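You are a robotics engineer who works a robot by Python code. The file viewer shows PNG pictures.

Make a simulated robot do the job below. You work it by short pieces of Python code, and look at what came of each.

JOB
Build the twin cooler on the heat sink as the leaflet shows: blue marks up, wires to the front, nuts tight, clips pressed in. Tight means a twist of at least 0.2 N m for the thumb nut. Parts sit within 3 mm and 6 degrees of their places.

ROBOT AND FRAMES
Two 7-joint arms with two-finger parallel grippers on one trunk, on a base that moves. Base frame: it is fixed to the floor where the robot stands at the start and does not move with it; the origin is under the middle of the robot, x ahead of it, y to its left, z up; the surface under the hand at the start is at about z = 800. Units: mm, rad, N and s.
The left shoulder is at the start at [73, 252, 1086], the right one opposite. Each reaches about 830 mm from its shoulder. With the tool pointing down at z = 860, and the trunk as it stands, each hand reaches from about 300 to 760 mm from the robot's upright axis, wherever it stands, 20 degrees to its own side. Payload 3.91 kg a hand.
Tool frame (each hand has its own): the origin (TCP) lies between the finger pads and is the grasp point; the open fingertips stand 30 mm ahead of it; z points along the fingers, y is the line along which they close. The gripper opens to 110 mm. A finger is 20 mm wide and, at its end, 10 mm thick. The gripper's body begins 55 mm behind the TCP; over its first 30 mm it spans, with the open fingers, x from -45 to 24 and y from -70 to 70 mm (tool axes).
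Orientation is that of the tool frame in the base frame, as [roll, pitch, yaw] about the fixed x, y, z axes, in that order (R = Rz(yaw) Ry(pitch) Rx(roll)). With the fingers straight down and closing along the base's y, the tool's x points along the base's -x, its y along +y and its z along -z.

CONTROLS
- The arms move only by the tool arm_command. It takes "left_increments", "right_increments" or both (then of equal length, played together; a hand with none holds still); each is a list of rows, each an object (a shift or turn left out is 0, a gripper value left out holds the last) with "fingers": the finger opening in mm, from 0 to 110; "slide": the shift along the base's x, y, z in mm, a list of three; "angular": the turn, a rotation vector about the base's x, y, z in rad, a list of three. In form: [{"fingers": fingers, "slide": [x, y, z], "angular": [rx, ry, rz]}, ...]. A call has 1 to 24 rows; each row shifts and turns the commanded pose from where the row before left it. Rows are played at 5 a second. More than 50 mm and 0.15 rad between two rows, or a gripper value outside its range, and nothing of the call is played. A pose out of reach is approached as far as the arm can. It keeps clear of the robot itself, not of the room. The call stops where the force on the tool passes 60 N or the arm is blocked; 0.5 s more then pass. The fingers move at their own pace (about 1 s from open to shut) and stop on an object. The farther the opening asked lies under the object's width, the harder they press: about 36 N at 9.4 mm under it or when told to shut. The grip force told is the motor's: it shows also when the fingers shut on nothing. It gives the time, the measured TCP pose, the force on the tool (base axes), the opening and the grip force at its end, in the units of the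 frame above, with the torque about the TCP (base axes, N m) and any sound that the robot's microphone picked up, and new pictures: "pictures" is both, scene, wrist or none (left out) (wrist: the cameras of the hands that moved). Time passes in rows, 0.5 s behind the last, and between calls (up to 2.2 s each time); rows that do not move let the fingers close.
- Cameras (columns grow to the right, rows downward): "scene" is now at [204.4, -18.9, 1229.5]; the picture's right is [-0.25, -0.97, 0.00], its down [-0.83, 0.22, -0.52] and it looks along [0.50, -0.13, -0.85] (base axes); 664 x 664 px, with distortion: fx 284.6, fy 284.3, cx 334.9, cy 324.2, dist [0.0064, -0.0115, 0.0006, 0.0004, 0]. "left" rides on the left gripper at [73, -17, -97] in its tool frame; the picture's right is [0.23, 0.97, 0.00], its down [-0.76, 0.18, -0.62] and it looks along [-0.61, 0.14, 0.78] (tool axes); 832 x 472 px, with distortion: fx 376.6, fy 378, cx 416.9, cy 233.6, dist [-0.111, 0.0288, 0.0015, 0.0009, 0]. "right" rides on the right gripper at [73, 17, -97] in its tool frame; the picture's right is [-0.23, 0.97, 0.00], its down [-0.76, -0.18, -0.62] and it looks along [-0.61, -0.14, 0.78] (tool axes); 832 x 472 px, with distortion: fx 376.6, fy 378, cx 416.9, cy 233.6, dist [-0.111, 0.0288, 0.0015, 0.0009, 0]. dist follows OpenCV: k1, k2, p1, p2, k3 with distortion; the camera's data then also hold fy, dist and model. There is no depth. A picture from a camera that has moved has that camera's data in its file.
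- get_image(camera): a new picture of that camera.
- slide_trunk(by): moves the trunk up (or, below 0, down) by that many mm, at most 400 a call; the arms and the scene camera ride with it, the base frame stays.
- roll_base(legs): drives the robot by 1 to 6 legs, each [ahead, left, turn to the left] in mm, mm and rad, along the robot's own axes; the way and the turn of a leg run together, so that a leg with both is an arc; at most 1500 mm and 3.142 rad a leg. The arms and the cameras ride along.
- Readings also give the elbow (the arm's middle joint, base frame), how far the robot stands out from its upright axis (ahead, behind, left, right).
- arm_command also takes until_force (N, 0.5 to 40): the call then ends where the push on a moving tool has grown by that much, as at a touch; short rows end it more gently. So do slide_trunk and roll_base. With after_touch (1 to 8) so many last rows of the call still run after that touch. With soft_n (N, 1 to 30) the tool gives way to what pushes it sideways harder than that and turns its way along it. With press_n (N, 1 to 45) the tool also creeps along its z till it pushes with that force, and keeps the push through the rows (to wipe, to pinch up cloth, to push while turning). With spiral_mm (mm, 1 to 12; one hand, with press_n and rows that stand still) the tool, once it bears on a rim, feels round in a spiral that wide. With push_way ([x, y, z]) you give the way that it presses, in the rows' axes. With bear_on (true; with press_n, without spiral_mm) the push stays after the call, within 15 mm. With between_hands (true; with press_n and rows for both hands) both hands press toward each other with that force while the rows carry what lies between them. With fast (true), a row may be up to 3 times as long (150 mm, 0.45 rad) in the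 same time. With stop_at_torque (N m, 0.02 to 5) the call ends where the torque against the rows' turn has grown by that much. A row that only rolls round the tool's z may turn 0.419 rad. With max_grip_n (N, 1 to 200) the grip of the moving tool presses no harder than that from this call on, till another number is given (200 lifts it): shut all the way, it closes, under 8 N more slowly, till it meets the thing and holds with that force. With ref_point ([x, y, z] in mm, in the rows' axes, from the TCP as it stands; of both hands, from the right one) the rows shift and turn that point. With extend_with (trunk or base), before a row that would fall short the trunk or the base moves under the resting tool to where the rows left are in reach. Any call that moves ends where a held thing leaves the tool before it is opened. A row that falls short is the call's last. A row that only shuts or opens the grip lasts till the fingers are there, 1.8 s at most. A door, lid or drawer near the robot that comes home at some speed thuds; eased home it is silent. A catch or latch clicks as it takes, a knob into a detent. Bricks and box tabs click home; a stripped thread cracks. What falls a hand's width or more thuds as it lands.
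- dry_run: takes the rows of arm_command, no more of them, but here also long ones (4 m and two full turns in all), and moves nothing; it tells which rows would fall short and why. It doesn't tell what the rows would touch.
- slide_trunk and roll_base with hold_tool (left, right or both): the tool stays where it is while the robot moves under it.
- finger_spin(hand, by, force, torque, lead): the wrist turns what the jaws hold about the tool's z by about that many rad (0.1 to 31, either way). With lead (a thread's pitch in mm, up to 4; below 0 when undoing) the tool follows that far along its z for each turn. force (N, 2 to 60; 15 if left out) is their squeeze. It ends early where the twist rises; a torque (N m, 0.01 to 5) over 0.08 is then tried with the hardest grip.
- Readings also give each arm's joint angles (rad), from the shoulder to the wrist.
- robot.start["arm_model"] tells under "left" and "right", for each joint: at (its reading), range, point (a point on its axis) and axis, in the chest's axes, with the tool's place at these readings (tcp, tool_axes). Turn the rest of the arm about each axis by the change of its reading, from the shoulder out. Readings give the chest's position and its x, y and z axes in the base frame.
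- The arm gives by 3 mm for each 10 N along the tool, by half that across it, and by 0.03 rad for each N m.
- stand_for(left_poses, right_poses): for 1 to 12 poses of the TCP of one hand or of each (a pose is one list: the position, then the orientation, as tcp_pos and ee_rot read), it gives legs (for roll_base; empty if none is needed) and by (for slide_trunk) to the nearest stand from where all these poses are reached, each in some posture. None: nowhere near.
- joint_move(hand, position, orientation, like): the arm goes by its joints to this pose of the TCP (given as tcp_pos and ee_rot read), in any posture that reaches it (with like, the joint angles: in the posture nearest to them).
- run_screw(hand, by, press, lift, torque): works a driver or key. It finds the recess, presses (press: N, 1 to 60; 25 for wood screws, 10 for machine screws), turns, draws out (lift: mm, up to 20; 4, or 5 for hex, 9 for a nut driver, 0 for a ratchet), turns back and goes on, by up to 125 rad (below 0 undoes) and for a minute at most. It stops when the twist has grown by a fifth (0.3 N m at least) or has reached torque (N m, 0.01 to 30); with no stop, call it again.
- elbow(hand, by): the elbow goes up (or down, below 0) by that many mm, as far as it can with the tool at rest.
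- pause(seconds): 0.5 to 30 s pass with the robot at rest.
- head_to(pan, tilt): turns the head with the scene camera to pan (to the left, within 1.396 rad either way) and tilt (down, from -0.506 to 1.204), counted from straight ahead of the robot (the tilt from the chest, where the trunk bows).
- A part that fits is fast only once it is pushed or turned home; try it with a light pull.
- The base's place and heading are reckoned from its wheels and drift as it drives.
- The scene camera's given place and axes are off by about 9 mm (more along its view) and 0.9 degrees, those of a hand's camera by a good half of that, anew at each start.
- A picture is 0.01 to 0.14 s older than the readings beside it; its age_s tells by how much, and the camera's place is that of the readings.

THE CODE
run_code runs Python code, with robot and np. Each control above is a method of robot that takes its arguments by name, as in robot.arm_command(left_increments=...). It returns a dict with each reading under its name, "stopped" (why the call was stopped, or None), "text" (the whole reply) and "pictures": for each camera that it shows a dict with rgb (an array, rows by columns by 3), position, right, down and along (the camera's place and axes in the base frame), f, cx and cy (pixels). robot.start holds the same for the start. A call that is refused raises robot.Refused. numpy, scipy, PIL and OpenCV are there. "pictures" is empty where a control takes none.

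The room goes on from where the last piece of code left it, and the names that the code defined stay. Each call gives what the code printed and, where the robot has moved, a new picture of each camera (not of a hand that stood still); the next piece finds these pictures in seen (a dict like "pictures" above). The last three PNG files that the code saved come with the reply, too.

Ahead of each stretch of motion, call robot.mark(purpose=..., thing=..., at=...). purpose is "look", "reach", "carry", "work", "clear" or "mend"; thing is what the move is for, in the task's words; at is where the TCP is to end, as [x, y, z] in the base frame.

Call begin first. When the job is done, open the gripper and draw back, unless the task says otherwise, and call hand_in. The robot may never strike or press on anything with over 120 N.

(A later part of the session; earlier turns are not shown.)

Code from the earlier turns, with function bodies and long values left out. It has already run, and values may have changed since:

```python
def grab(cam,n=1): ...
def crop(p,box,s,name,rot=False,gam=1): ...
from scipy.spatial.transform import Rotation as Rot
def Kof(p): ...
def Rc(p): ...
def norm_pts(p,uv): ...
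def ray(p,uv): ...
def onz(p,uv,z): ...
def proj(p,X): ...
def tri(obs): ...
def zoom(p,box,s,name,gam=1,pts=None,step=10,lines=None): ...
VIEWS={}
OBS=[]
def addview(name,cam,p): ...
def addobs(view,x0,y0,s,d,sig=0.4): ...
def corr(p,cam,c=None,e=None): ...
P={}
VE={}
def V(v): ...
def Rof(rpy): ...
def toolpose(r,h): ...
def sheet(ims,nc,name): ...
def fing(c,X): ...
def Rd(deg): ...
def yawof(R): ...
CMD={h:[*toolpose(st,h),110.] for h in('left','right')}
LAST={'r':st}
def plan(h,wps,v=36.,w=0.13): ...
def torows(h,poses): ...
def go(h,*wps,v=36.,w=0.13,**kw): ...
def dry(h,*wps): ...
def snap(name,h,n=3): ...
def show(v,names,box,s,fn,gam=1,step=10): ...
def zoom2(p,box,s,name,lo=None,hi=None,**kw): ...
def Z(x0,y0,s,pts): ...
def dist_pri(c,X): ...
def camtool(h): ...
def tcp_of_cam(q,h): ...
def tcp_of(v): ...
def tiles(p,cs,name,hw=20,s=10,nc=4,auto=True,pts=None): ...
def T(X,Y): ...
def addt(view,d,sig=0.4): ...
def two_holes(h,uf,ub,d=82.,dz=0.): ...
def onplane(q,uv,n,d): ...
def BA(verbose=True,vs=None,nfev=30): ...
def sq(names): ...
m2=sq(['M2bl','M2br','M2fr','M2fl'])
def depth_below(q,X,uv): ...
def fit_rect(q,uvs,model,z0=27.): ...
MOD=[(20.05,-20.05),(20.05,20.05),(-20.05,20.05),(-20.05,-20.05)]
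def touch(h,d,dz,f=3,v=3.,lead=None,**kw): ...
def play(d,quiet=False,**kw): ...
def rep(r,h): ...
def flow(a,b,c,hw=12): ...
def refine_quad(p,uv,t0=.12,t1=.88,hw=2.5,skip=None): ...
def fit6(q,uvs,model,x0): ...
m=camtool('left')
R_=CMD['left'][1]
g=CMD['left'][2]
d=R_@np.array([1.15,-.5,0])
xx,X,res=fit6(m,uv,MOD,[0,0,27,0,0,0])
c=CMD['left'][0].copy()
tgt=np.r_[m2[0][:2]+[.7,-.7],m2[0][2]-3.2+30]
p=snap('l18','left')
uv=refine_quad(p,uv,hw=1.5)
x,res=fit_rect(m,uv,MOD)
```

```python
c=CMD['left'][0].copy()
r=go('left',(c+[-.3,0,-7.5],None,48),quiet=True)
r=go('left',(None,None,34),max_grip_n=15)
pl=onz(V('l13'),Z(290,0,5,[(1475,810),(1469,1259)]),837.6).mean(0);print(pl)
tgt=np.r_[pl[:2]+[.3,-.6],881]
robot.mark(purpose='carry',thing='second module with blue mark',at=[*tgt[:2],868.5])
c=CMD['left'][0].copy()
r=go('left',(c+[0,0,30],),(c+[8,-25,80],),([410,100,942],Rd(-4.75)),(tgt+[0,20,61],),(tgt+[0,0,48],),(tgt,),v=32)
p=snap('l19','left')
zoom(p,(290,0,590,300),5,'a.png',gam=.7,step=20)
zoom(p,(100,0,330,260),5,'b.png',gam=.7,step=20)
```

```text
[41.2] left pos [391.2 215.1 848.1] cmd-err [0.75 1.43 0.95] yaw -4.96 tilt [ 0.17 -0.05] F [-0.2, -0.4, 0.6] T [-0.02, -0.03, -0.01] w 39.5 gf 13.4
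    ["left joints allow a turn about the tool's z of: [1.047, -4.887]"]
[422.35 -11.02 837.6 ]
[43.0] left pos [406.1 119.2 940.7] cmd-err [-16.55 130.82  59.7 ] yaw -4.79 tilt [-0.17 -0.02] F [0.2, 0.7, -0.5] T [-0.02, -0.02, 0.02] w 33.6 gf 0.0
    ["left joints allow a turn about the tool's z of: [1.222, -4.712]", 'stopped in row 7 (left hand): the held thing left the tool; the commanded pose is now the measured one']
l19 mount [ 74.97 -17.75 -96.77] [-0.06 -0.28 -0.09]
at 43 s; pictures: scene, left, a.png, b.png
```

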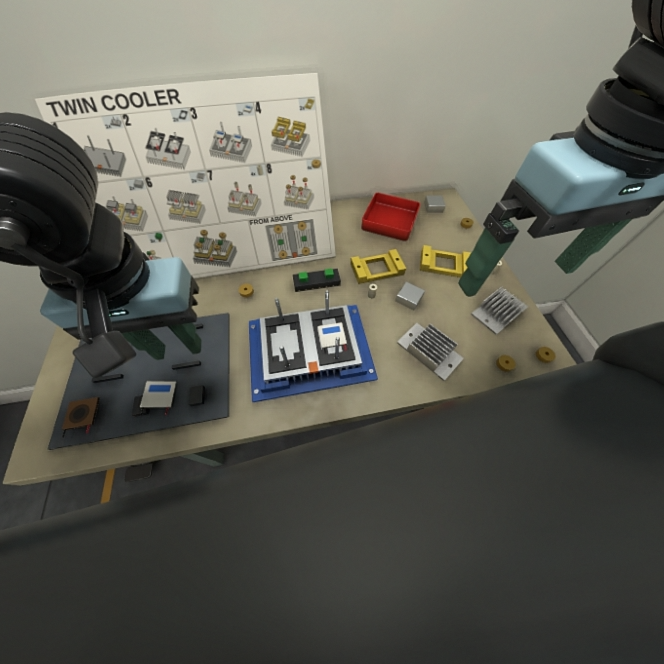

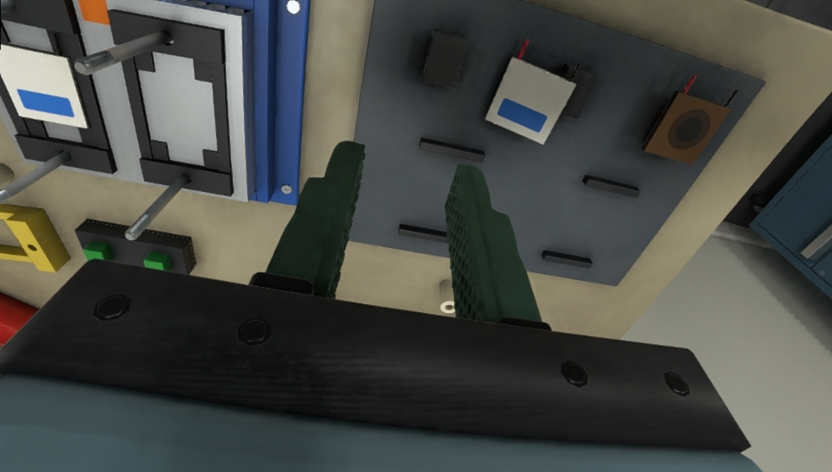

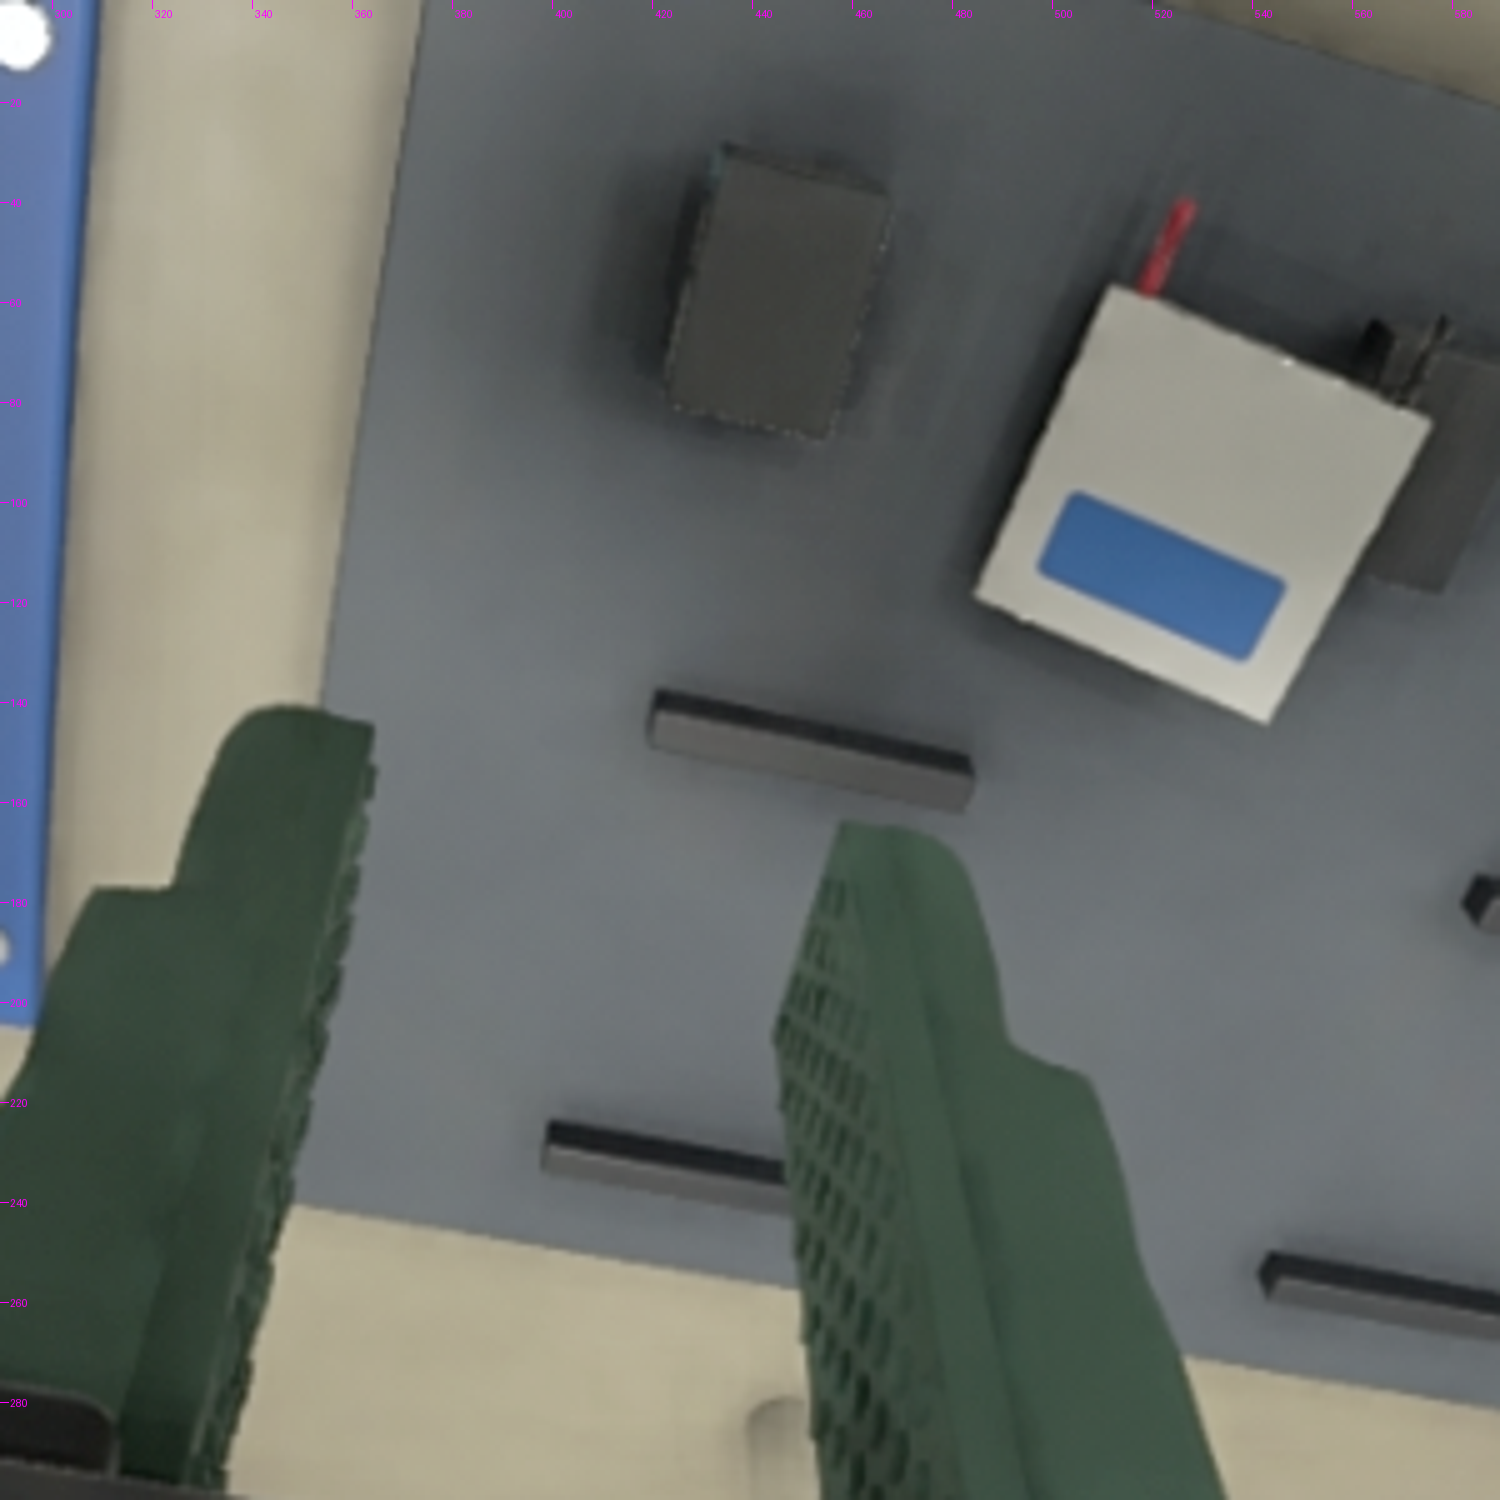

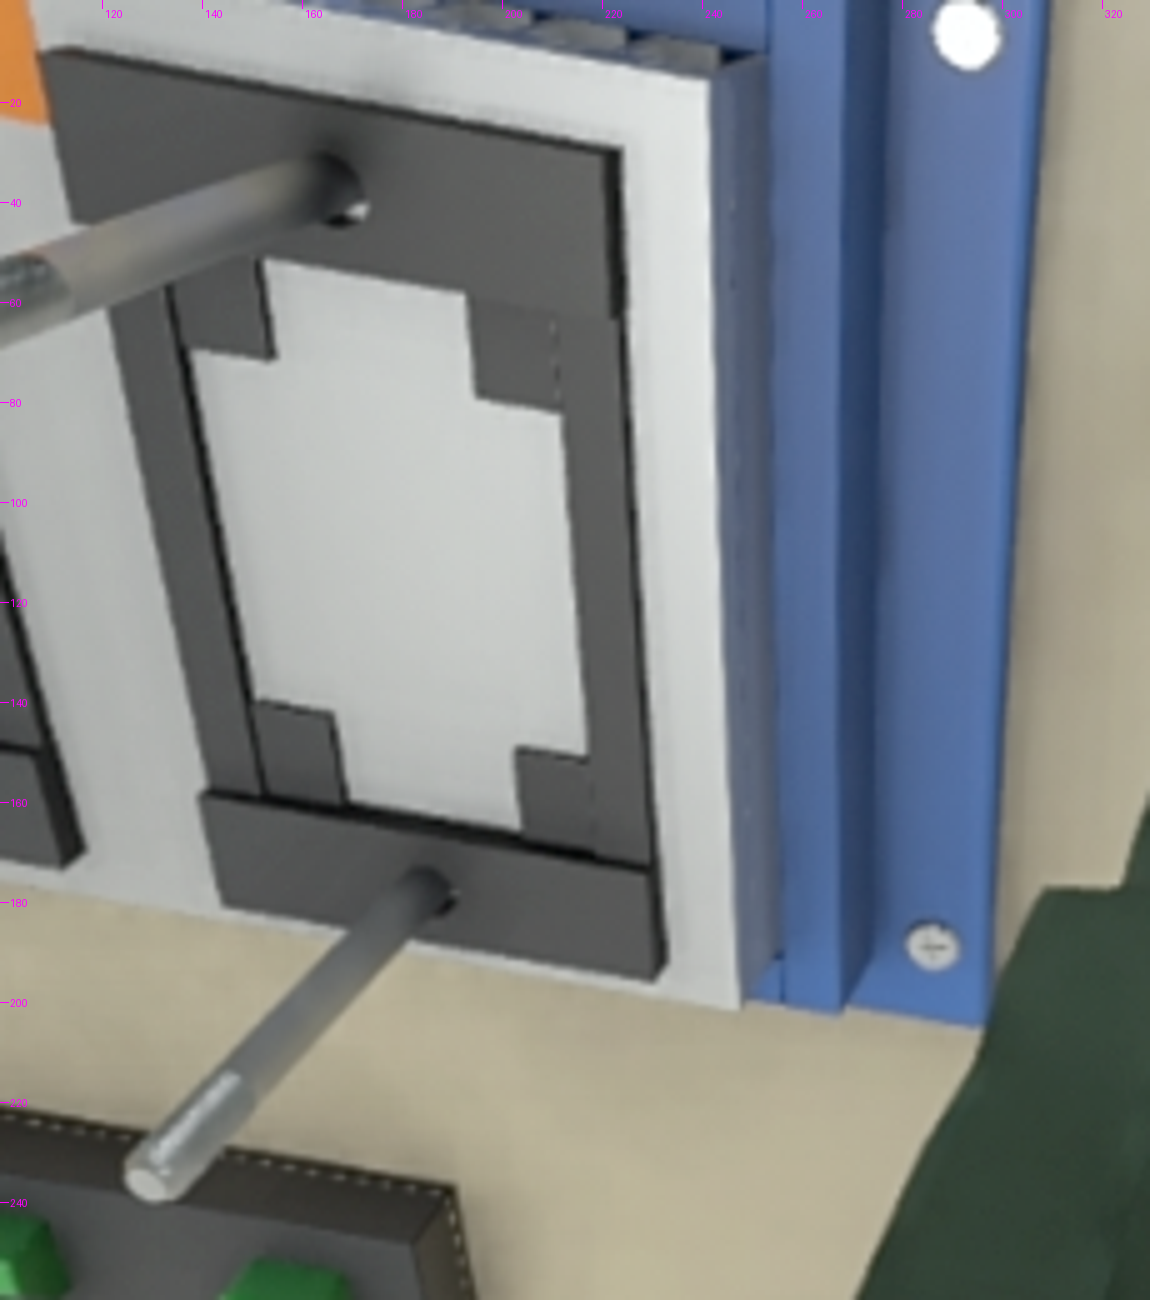

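```python
print(LAST['r']['text'][-400:])
addobs('l19',100,0,5,dict(tBL=(148,1184),scBL=(933,946),scFL=(967,35),pBL=(740,1010),pFL=(708,77)),.5)
addobs('l19',0,0,1,dict(mBL=(616.5,286)),1.)
OBS[:]=[o for o in OBS if not(o[1]=='mBL' and o[0]=='l2')]
BA(['tFL'])
q=V('l19')
uv=refine_quad(p,Z(290,0,5,[(1112,284),(1434,422),(1268,724),(974,596)]),hw=1.5);print(uv.ravel())
MODW=[(-20.05,-20.05),(-20.05,20.05),(20.05,20.05),(20.05,-20.05)]
for r0 in(.3,-.3):
    xx,X,res=fit6(q,uv,MODW,[400,185,813,r0,0,-.2]);print(xx[:3],np.degrees(xx[3:]),X.ravel(),res)
s1=snap('s1','scene',6)
zoom(s1,(115,355,225,425),12,'a.png',gam=.7)
print('stand',onz(q,Z(290,0,5,[(722,165),(890,200),(832,440),(668,403)]),815),onz(q,Z(290,0,5,[(1395,330),(1445,592)]),815))
```

```text
[1.222, -4.712]
trunk travel left (down, up): [-353.0, 162.0]
robot x, y, heading: [-3.6, -0.8, 0.0]
stands out: [456.0, 306.0, 485.0, 604.0]
chest position: [54.9, 2.2, 1099.1]
chest axes: [[0.8613, -0.0008, -0.5081], [0.0, 1.0, -0.0016], [0.5081, 0.0014, 0.8613]]
head pan, tilt: [-0.255, 1.023]
stopped in row 7 (left hand): the held thing left the tool; the commanded pose is now the measured one
cost 111.4 rms 0.26 big: [] GP [ 0.5   9.71 28.85] [0.25 0.09 0.79] fing rms 0.54
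left mount [ 70.56 -11.74 -97.37] [ 0.31 -0.3   0.23] sd [0.19 0.43 0.43]
right mount [ 80.34  21.12 -99.15] [-0.25  0.4  -0.2 ] sd [0.38 0.57 0.53]
tFL [380.49  -7.38 899.78] [0.49 0.29 0.46]
[511.82  55.91 576.35  83.83 542.83 144.22 484.18 118.89]
[398.14 188.46 815.72] [14.85  1.16 -9.55] [375.05 172.69 810.99 381.69 210.88 821.26 421.22 204.23 820.45 414.59 166.04 810.17] [ 0.03  0.02 -0.04  0.02  0.09 -0.   -0.08 -0.03]
[398.14 188.46 815.72] [14.85  1.16 -9.55] [375.05 172.69 810.99 381.69 210.88 821.26 421.22 204.23 820.45 414.59 166.04 810.17] [ 0.03  0.02 -0.04  0.02  0.09 -0.   -0.08 -0.03]
stand [[368.89 126.41 815.  ]
 [369.73 145.17 815.  ]
 [396.64 144.03 815.  ]
 [395.16 124.45 815.  ]] [[373.88 205.36 815.  ]
 [402.8  222.94 815.  ]]
at 43 s; pictures: a.png
```

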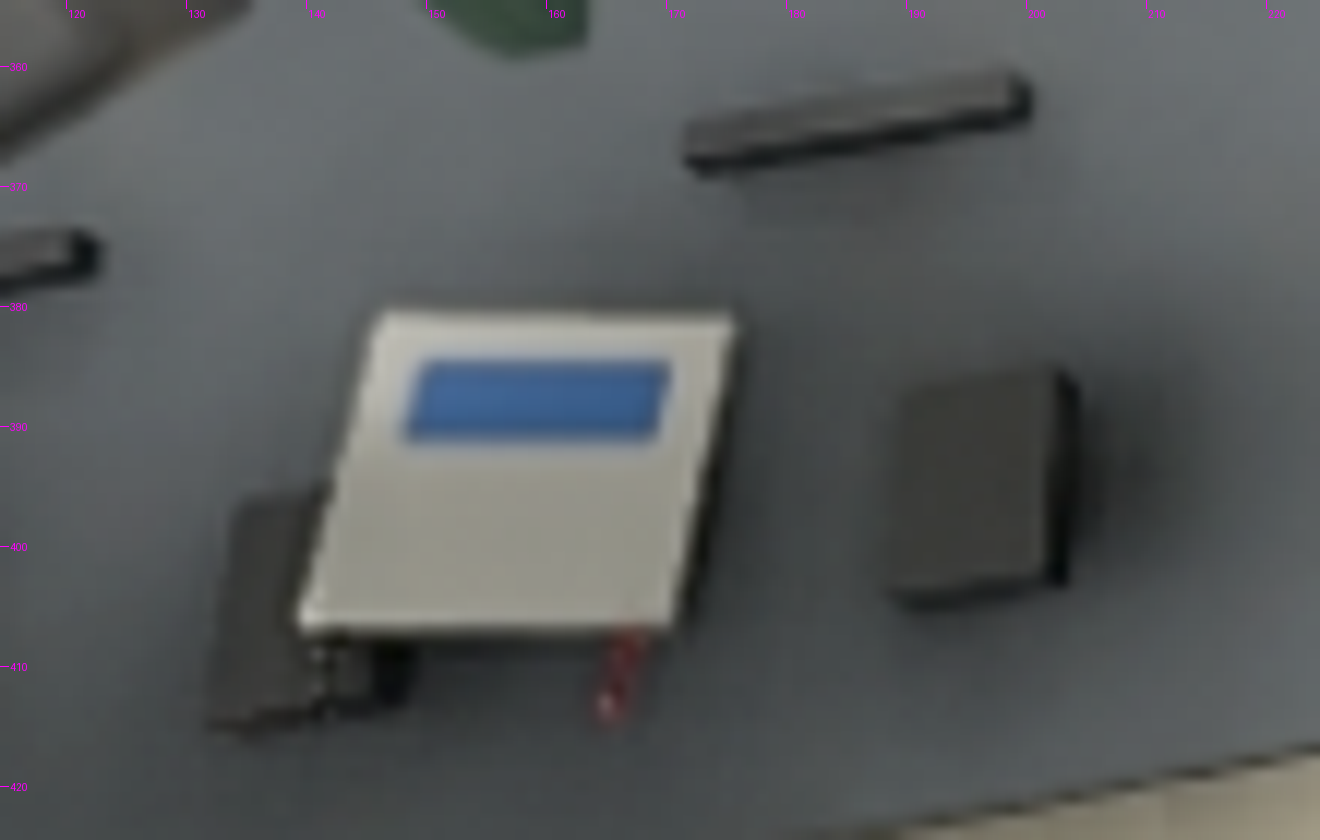

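```python
Rm=Rot.from_euler('xyz',[np.radians(15),np.radians(.6),np.radians(-9.55)]).as_matrix()
Rg=Rm@Rd(90); cm=np.array([398.1,188.3,815.]); nrm=Rm[:,2]
hov=cm+nrm*(26+22)
dry('left',(hov+nrm*30,Rg),(hov,),(cm+nrm*25,),([410,120,945],Rd(85.25)),([422,-11,945],),([422,-11,866],))
robot.mark(purpose='mend',thing='second module with blue mark',at=(cm+nrm*25.5).tolist())
r=go('left',(hov+nrm*28,Rg,54),(hov,),v=25,w=.14)
p=snap('l20','left')
uv=refine_quad(p,proj(V('l20'),X),hw=7); uv=refine_quad(p,uv,hw=1.5)
MODT=[(20.05,20.05),(-20.05,20.05),(-20.05,-20.05),(20.05,-20.05)]
xx2,X2,res=fit6(m,uv,MODT,[0,0,48,0,0,0]);print(xx2[:3],np.degrees(xx2[3:]),res)
zoom(p,(280,20,560,260),5,'a.png',gam=.7,step=20,pts=uv)
```

```text
every row is in reach
[46.0] left pos [395.3 174.4 859.4] cmd-err [-1.22 -1.57 -1.96] yaw 80.36 tilt [ 1.83 14.74] F [0.4, 0.3, 0.6] T [-0.04, -0.02, 0.02] w 53.7 gf 0.1
    ["left joints allow a turn about the tool's z of: [2.793, -3.142]"]
l20 mount [ 72.73 -17.61 -97.36] [-0.04 -0.11 -0.08]
[-2.55 -0.49 47.61] [-0.82 -0.89  0.2 ] [-0.04 -0.02  0.1   0.02 -0.1  -0.05  0.05  0.05]
at 46 s; pictures: scene, left, a.png
```

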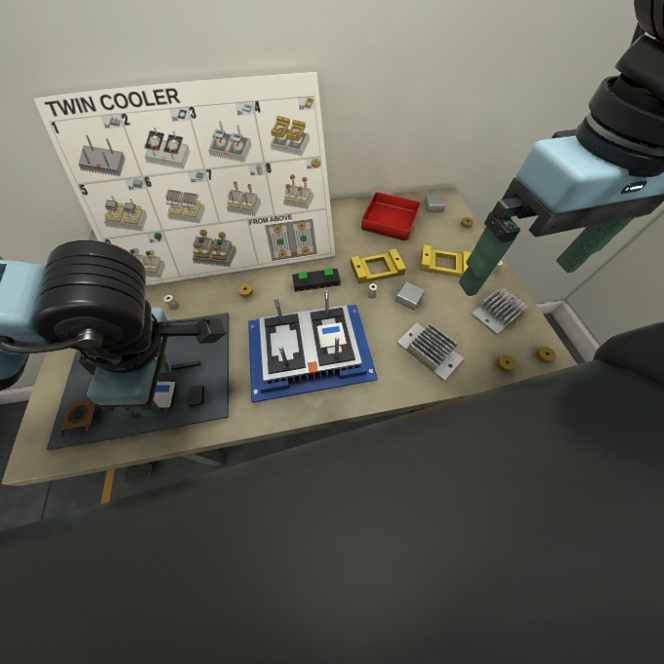

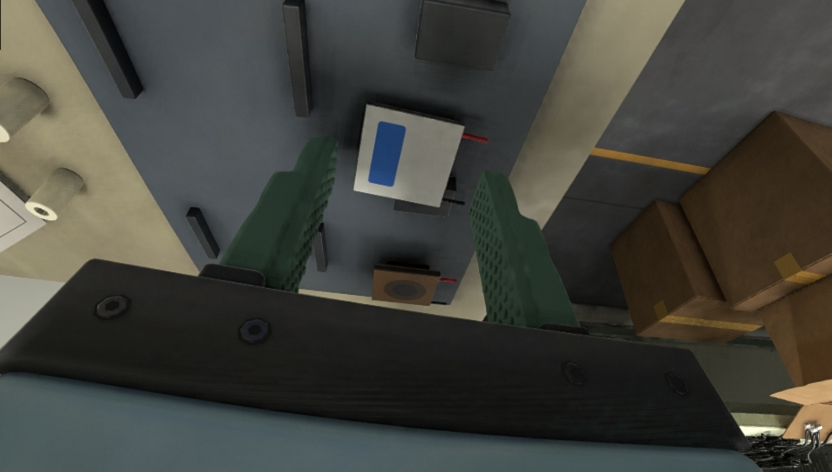

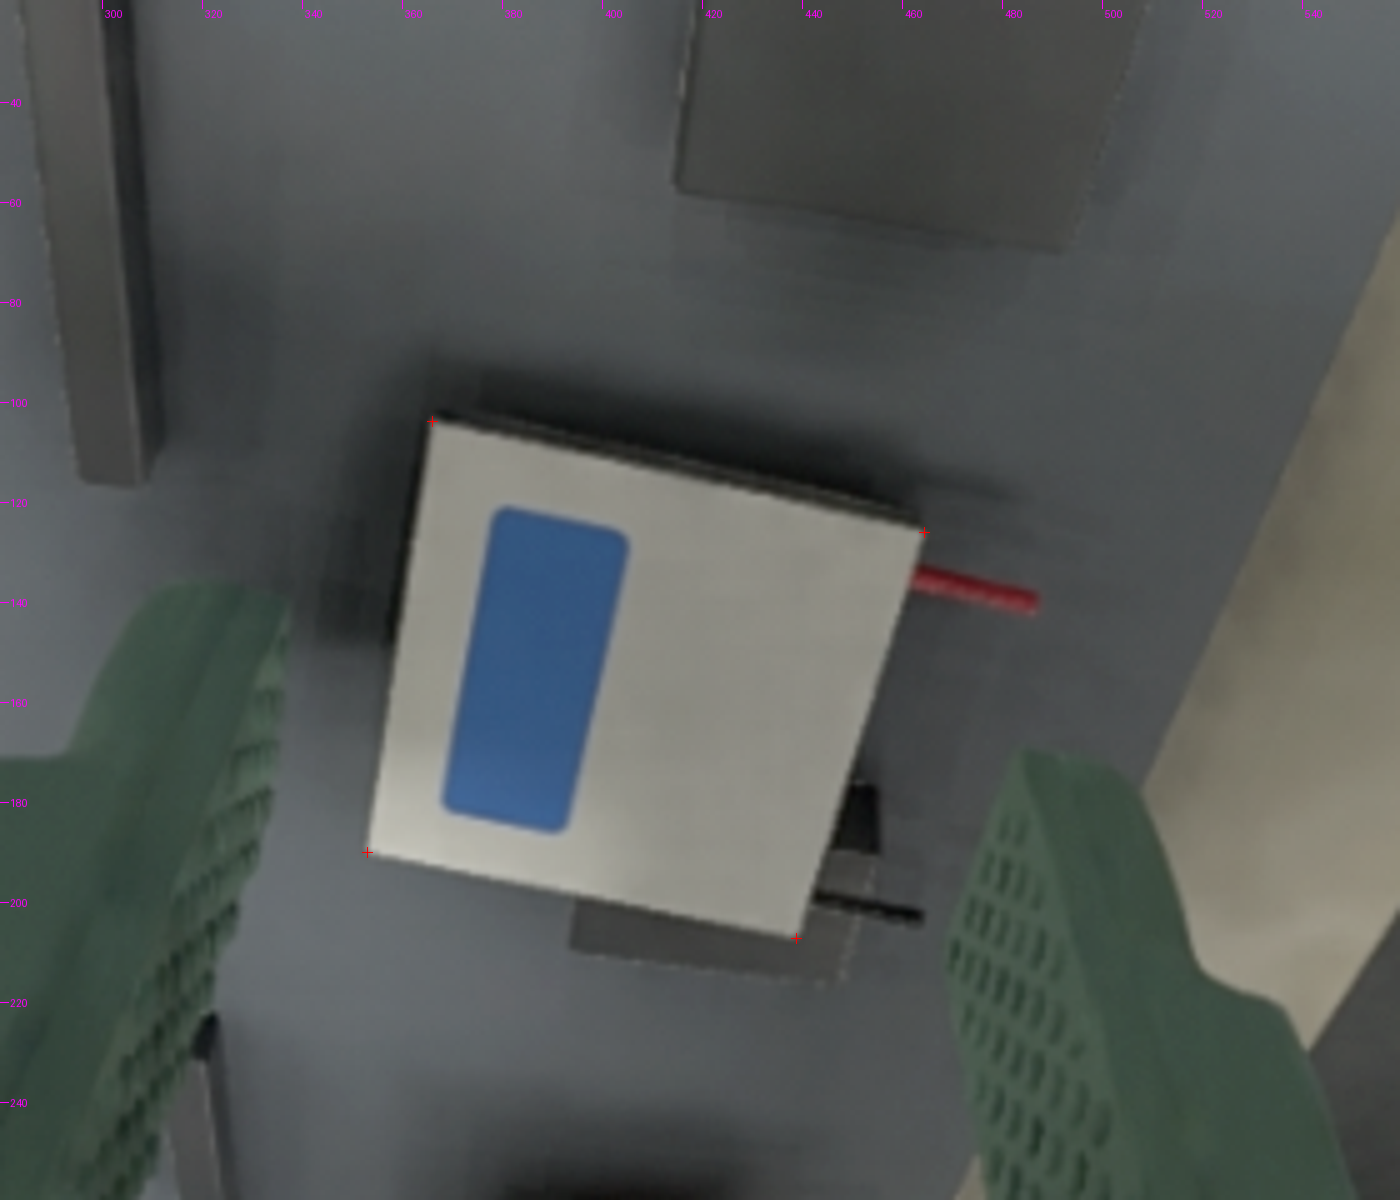

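```python
print('stand edge',onz(m,Z(280,20,5,[(878,850)]),51.4)-xx2[:3])
c,R_,g=CMD['left']; Rn=R_@Rot.from_euler('xyz',xx2[3:]*[.8,.8,1]).as_matrix()
ctr=c+R_@xx2[:3]
r=go('left',(ctr-Rn[:,2]*38,Rn,50),(ctr-Rn[:,2]*25.9,),v=10,until_force=4)
p=snap('l21','left')
uv=refine_quad(p,proj(m,np.c_[np.array(MODT),np.full(4,26.)]),hw=6); uv=refine_quad(p,uv,hw=1.5)
xx3,X3,res=fit6(m,uv,MODT,[0,0,26,0,0,0]);print(xx3[:3],np.degrees(xx3[3:]),res)
zoom(p,(280,40,560,280),5,'a.png',gam=.7,step=20,pts=uv)
```

```text
stand edge [[-11.82  25.71   3.79]]
[47.4] left pos [397.8 182.9 839.5] cmd-err [-0.57 -0.64 -1.46] yaw 80.08 tilt [ 0.93 15.51] F [-0.8, 0.3, 0.3] T [0.05, -0.01, -0.01] w 49.9 gf 0.1
    ["left joints allow a turn about the tool's z of: [2.793, -3.142]"]
l21 mount [ 73.29 -18.5  -96.94] [ 0.01 -0.05 -0.09]
[-0.03  0.84 25.67] [ 0.17 -0.47 -0.23] [-0.12  0.13  0.2  -0.1  -0.13  0.05  0.06 -0.09]
at 47 s; pictures: scene, left, a.png
```

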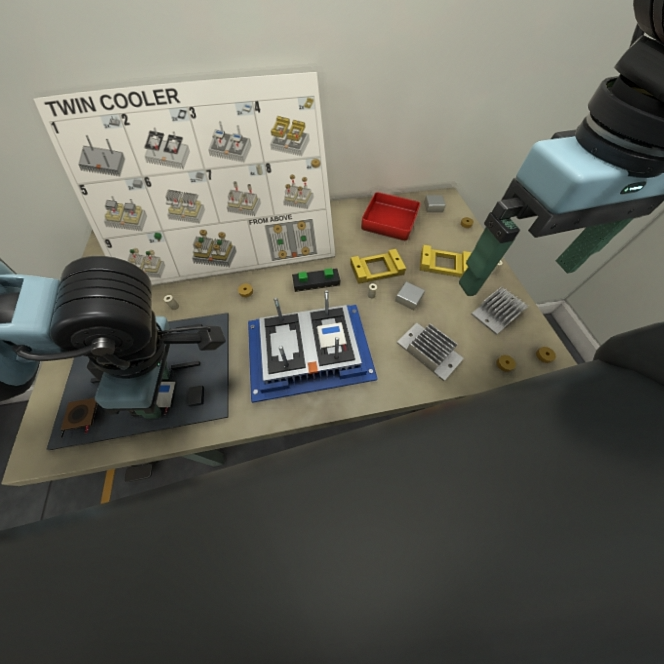

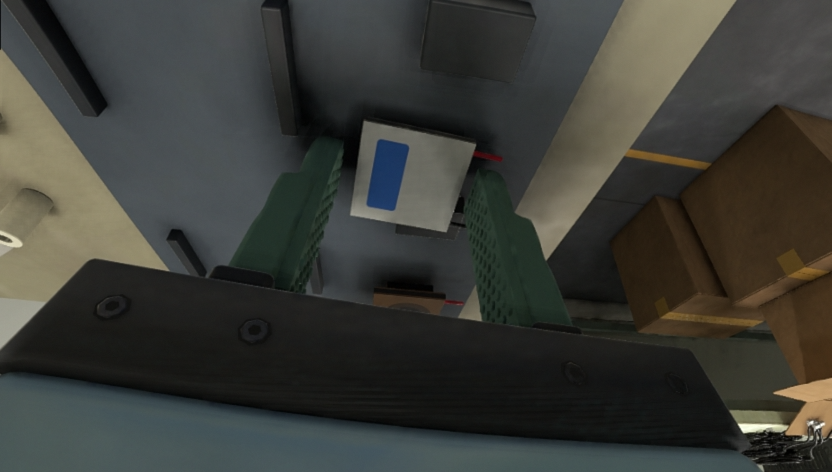

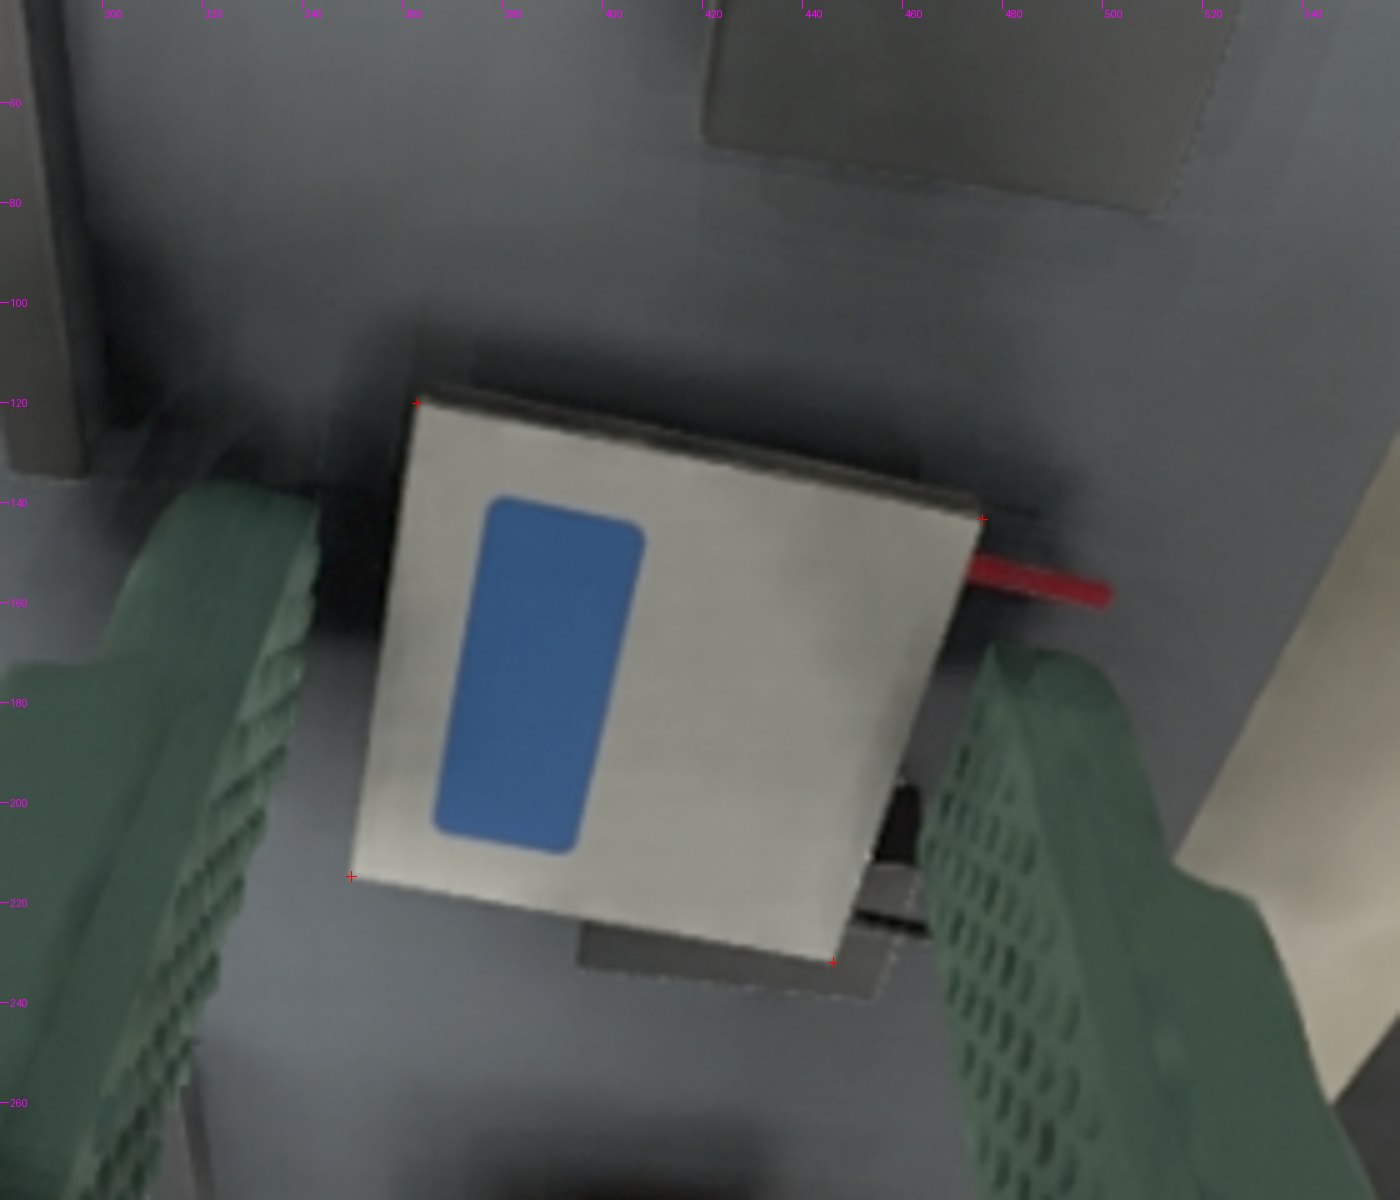

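```python
r=go('left',(None,None,33),max_grip_n=22)
tgt=np.r_[pl[:2]+[.6,-.3],900]
robot.mark(purpose='carry',thing='second module with blue mark',at=[*tgt[:2],866])
c,R_,g=CMD['left']
r=go('left',(c-R_[:,2]*25,),(c+[4,-25,80],),([412,90,945],Rd(85.25)),(tgt+[0,20,45],),(tgt+[0,0,35],),(tgt,),v=28)
p=snap('l22','left')
uv=refine_quad(p,uv,hw=3); uv=refine_quad(p,uv,hw=1.5)
xx3,X3,res=fit6(m,uv,MODT,[0,0,26,0,0,0]);print(xx3[:3],np.degrees(xx3[3:]),res)
show('l22',['tFL','tBL','tFR','tBR','oL','oR','pFL','pBL'],(150,0,700,320),3,'a.png',gam=.7,step=20)
```

```text
[48.3] left pos [397.7 182.9 839.8] cmd-err [-0.67 -0.64 -1.16] yaw 80.08 tilt [ 0.93 15.51] F [0.1, -0.3, 0.2] T [0.01, 0.01, 0.02] w 39.1 gf 19.2
    ["left joints allow a turn about the tool's z of: [2.793, -3.142]"]
[51.2] left pos [422.2 -13.3 898.4] cmd-err [-0.75 -1.98 -1.6 ] yaw 85.18 tilt [-0.13  0.18] F [-0.3, 0.4, -0.6] T [-0.02, -0.02, 0.0] w 39.1 gf 19.3
    ["left joints allow a turn about the tool's z of: [2.967, -2.967]"]
l22 mount [ 71.24 -15.42 -97.05] [-0.09  0.1   0.  ]
[ 0.05  0.27 25.51] [-0.09 -1.44 -0.51] [ 0.23 -0.26 -0.38  0.19  0.23 -0.09 -0.1   0.18]
at 51 s; pictures: scene, left, a.png
```

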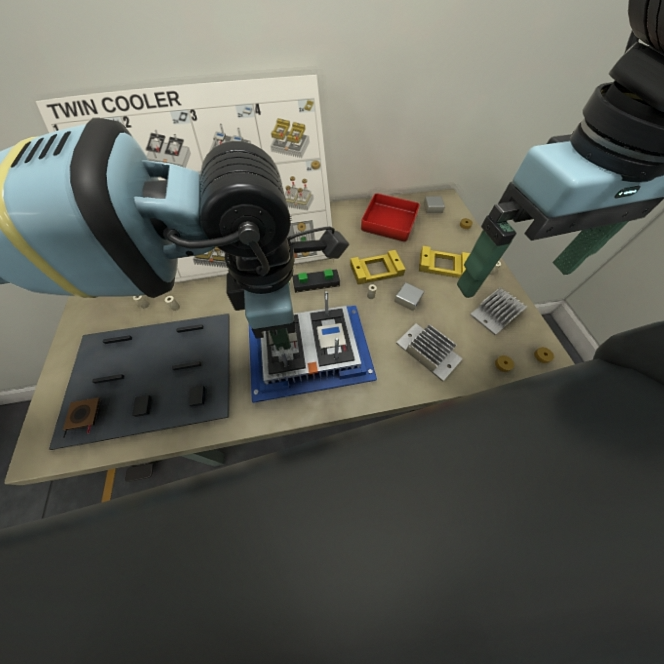

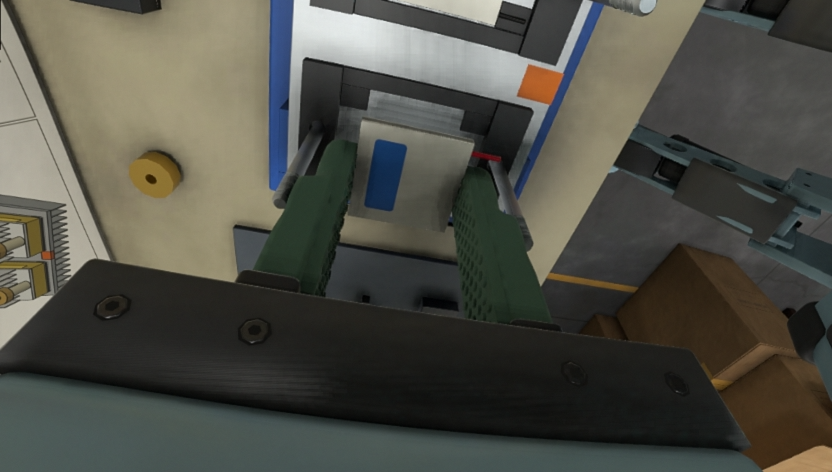

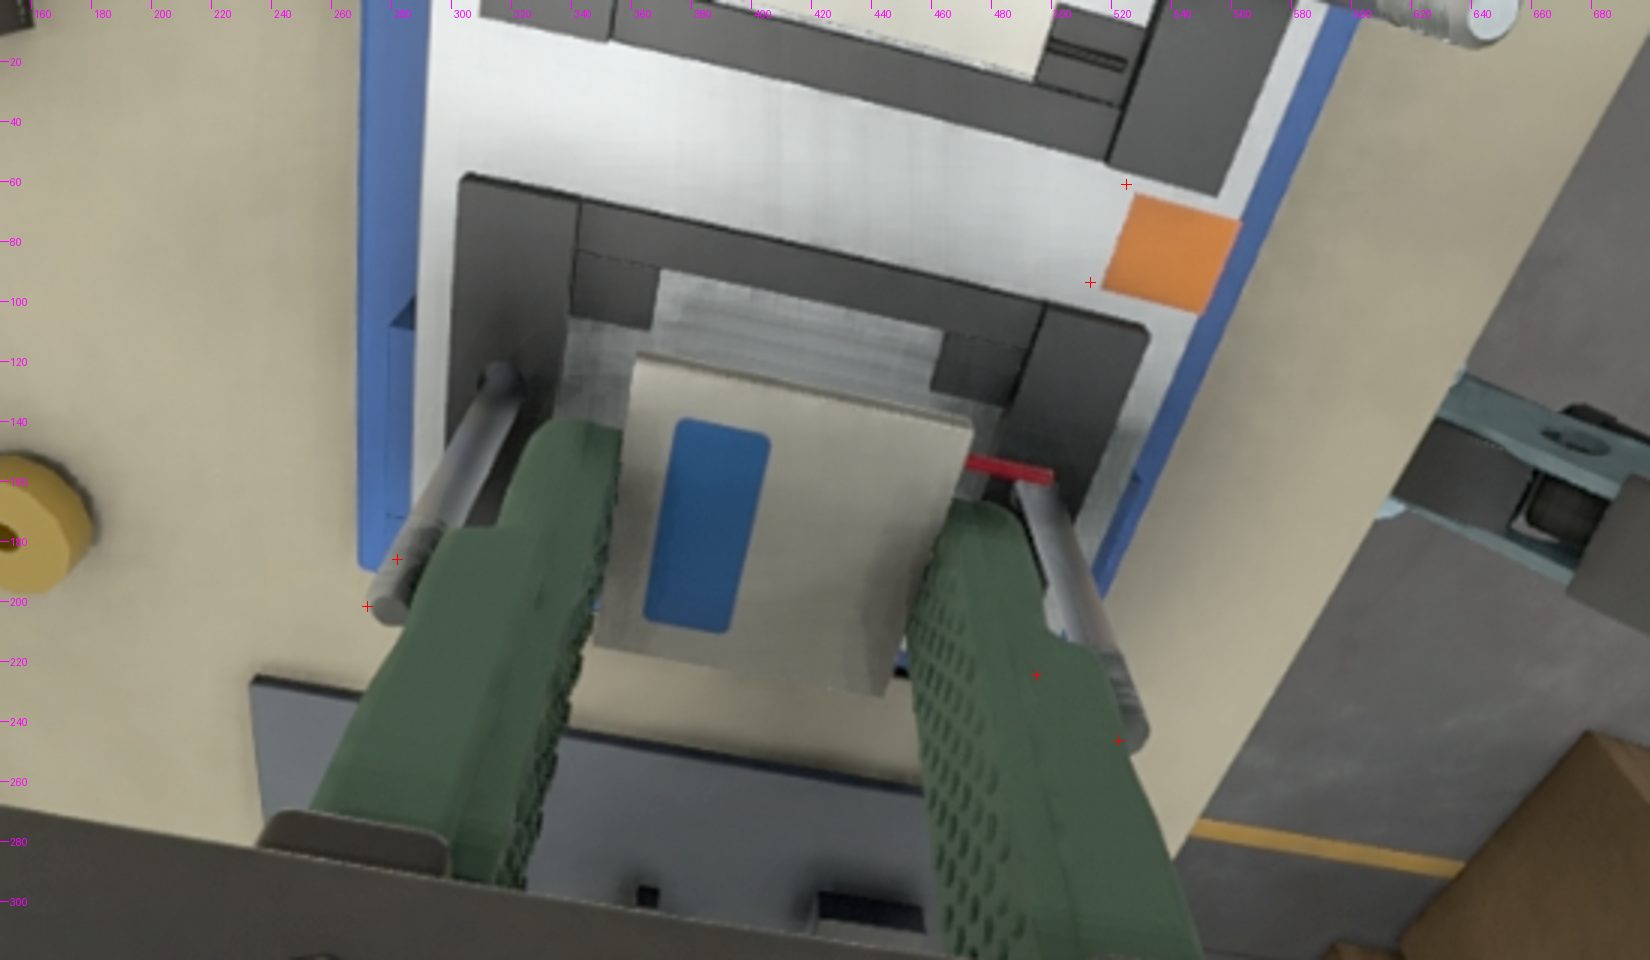

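```python
tiles(p,[(279,203),(527,246),(645,6),(522,80),(151,179),(367,109),(460,129),(304,60),(532,112),(369,89),(464,111),(235,228)],'a.png')
```

```text
at 51 s; pictures: a.png
```

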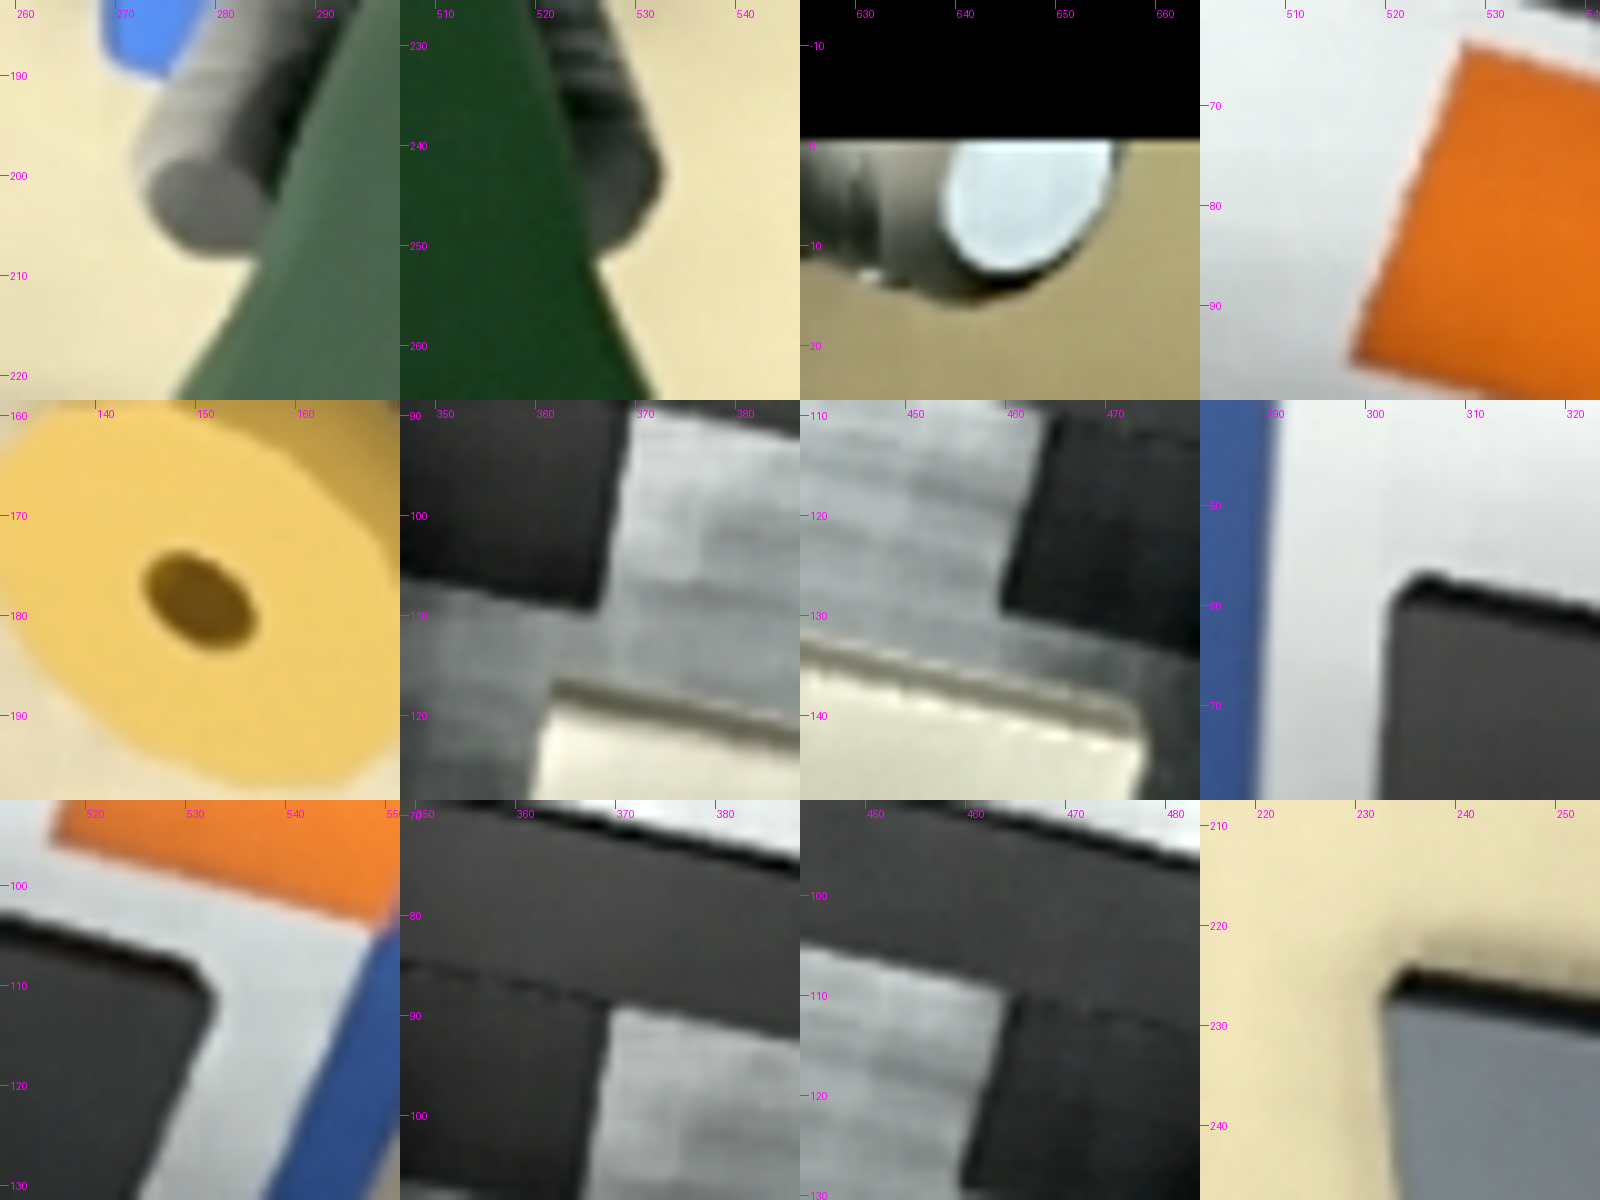

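```python
addt('l22',dict(tBL=(207,208),oR=(1464,38),oL=(1349,364),nA=(200,601),mBR=(1382,997)),.5)
addt('l22',dict(tFR=(1028,178)),1.)
BA(['tFL','nA'])
q=V('l22');t,R=tcp_of('l22');print(t,yawof(R),np.degrees(R[:2,2]),CMD['left'][0],VE['l22'])
mc=t+R@np.r_[xx3[:2]*[1,0],25.6];print('module',mc)
e=np.array([np.cos(np.radians(-4.8)),np.sin(np.radians(-4.8)),0]);n=np.array([-e[1],e[0],0])
def loc(X,c=None): 
    d=np.atleast_2d(X)-(mc if c is None else c); return np.c_[d@e,d@n]
print('pad corners (top z 837.5)',loc(onz(q,[T(599,614),T(999,612)],837.5)))
print('pad/rail floor corner',loc(onz(q,[T(611,1005),T(1005,992)],835.8)),loc(onz(q,[T(611,1005),T(1005,992)],838.8)))
print('outer corners top',loc(onz(q,[T(1392,602),T(219,998)],840.3)),'bottom',loc(onz(q,[T(1417,571),T(197,963)],835.8)))
print('studs',loc([P['tFL'],P['tBL']]))
print('l19 pads',loc(onz(V('l19'),Z(100,0,5,[(270,360),(477,397),(331,715),(516,750)]),837.5)))
```

```text
cost 115.2 rms 0.26 big: [] GP [ 0.74  9.76 29.53] [0.22 0.09 0.71] fing rms 0.55
left mount [ 71.01 -11.78 -97.38] [ 0.29 -0.31  0.22] sd [0.18 0.39 0.4 ]
right mount [ 80.69  21.22 -99.04] [-0.25  0.39 -0.2 ] sd [0.37 0.53 0.53]
tFL [379.96  -7.34 899.74] [0.41 0.28 0.46]
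nA [568.27  40.14 813.04] [0.61 0.41 0.68]
[421.95 -11.67 899.08] 85.16459309479653 [-0.2   0.12] [422.95 -11.32 900.  ] [ 1.23 -0.65  0.98  0.   -0.   -0.  ]
module [421.86 -11.67 873.48]
pad corners (top z 837.5) [[ 20.66 -10.38]
 [-21.1  -10.37]]
pad/rail floor corner [[ 20.77 -19.07]
 [-20.81 -19.08]] [[ 20.61 -20.05]
 [-20.19 -20.06]]
outer corners top [[ 48.5  -26.8 ]
 [-49.1  -26.85]] bottom [[ 48.61 -26.95]
 [-49.3  -26.82]]
studs [[-42.11   0.81]
 [ 39.91   0.79]]
l19 pads [[-21.25 -10.33]
 [-21.26  12.26]
 [ 20.62 -10.07]
 [ 20.89  12.45]]
at 51 s; pictures: none, as the robot has not moved
```

```python
c=CMD['left'][0].copy(); d=-.3*e+1.0*n
r=go('left',(c+d+[0,0,-6],),(c+d+[0,0,-27],),v=10,until_force=4)
p=snap('l23','left')
zoom(p,(260,40,580,280),5,'a.png',gam=.7,step=20)
```

```text
[52.7] left pos [422.  -10.9 873. ] cmd-err [-0.74 -0.6   0.  ] yaw 85.18 tilt [-0.13  0.18] F [0.4, -0.1, -0.1] T [0.01, 0.01, 0.0] w 39.1 gf 20.2
    ["left joints allow a turn about the tool's z of: [2.967, -2.967]"]
l23 mount [ 73.34 -16.7  -97.76] [-0.12 -0.03  0.03]
at 53 s; pictures: scene, left, a.png
```

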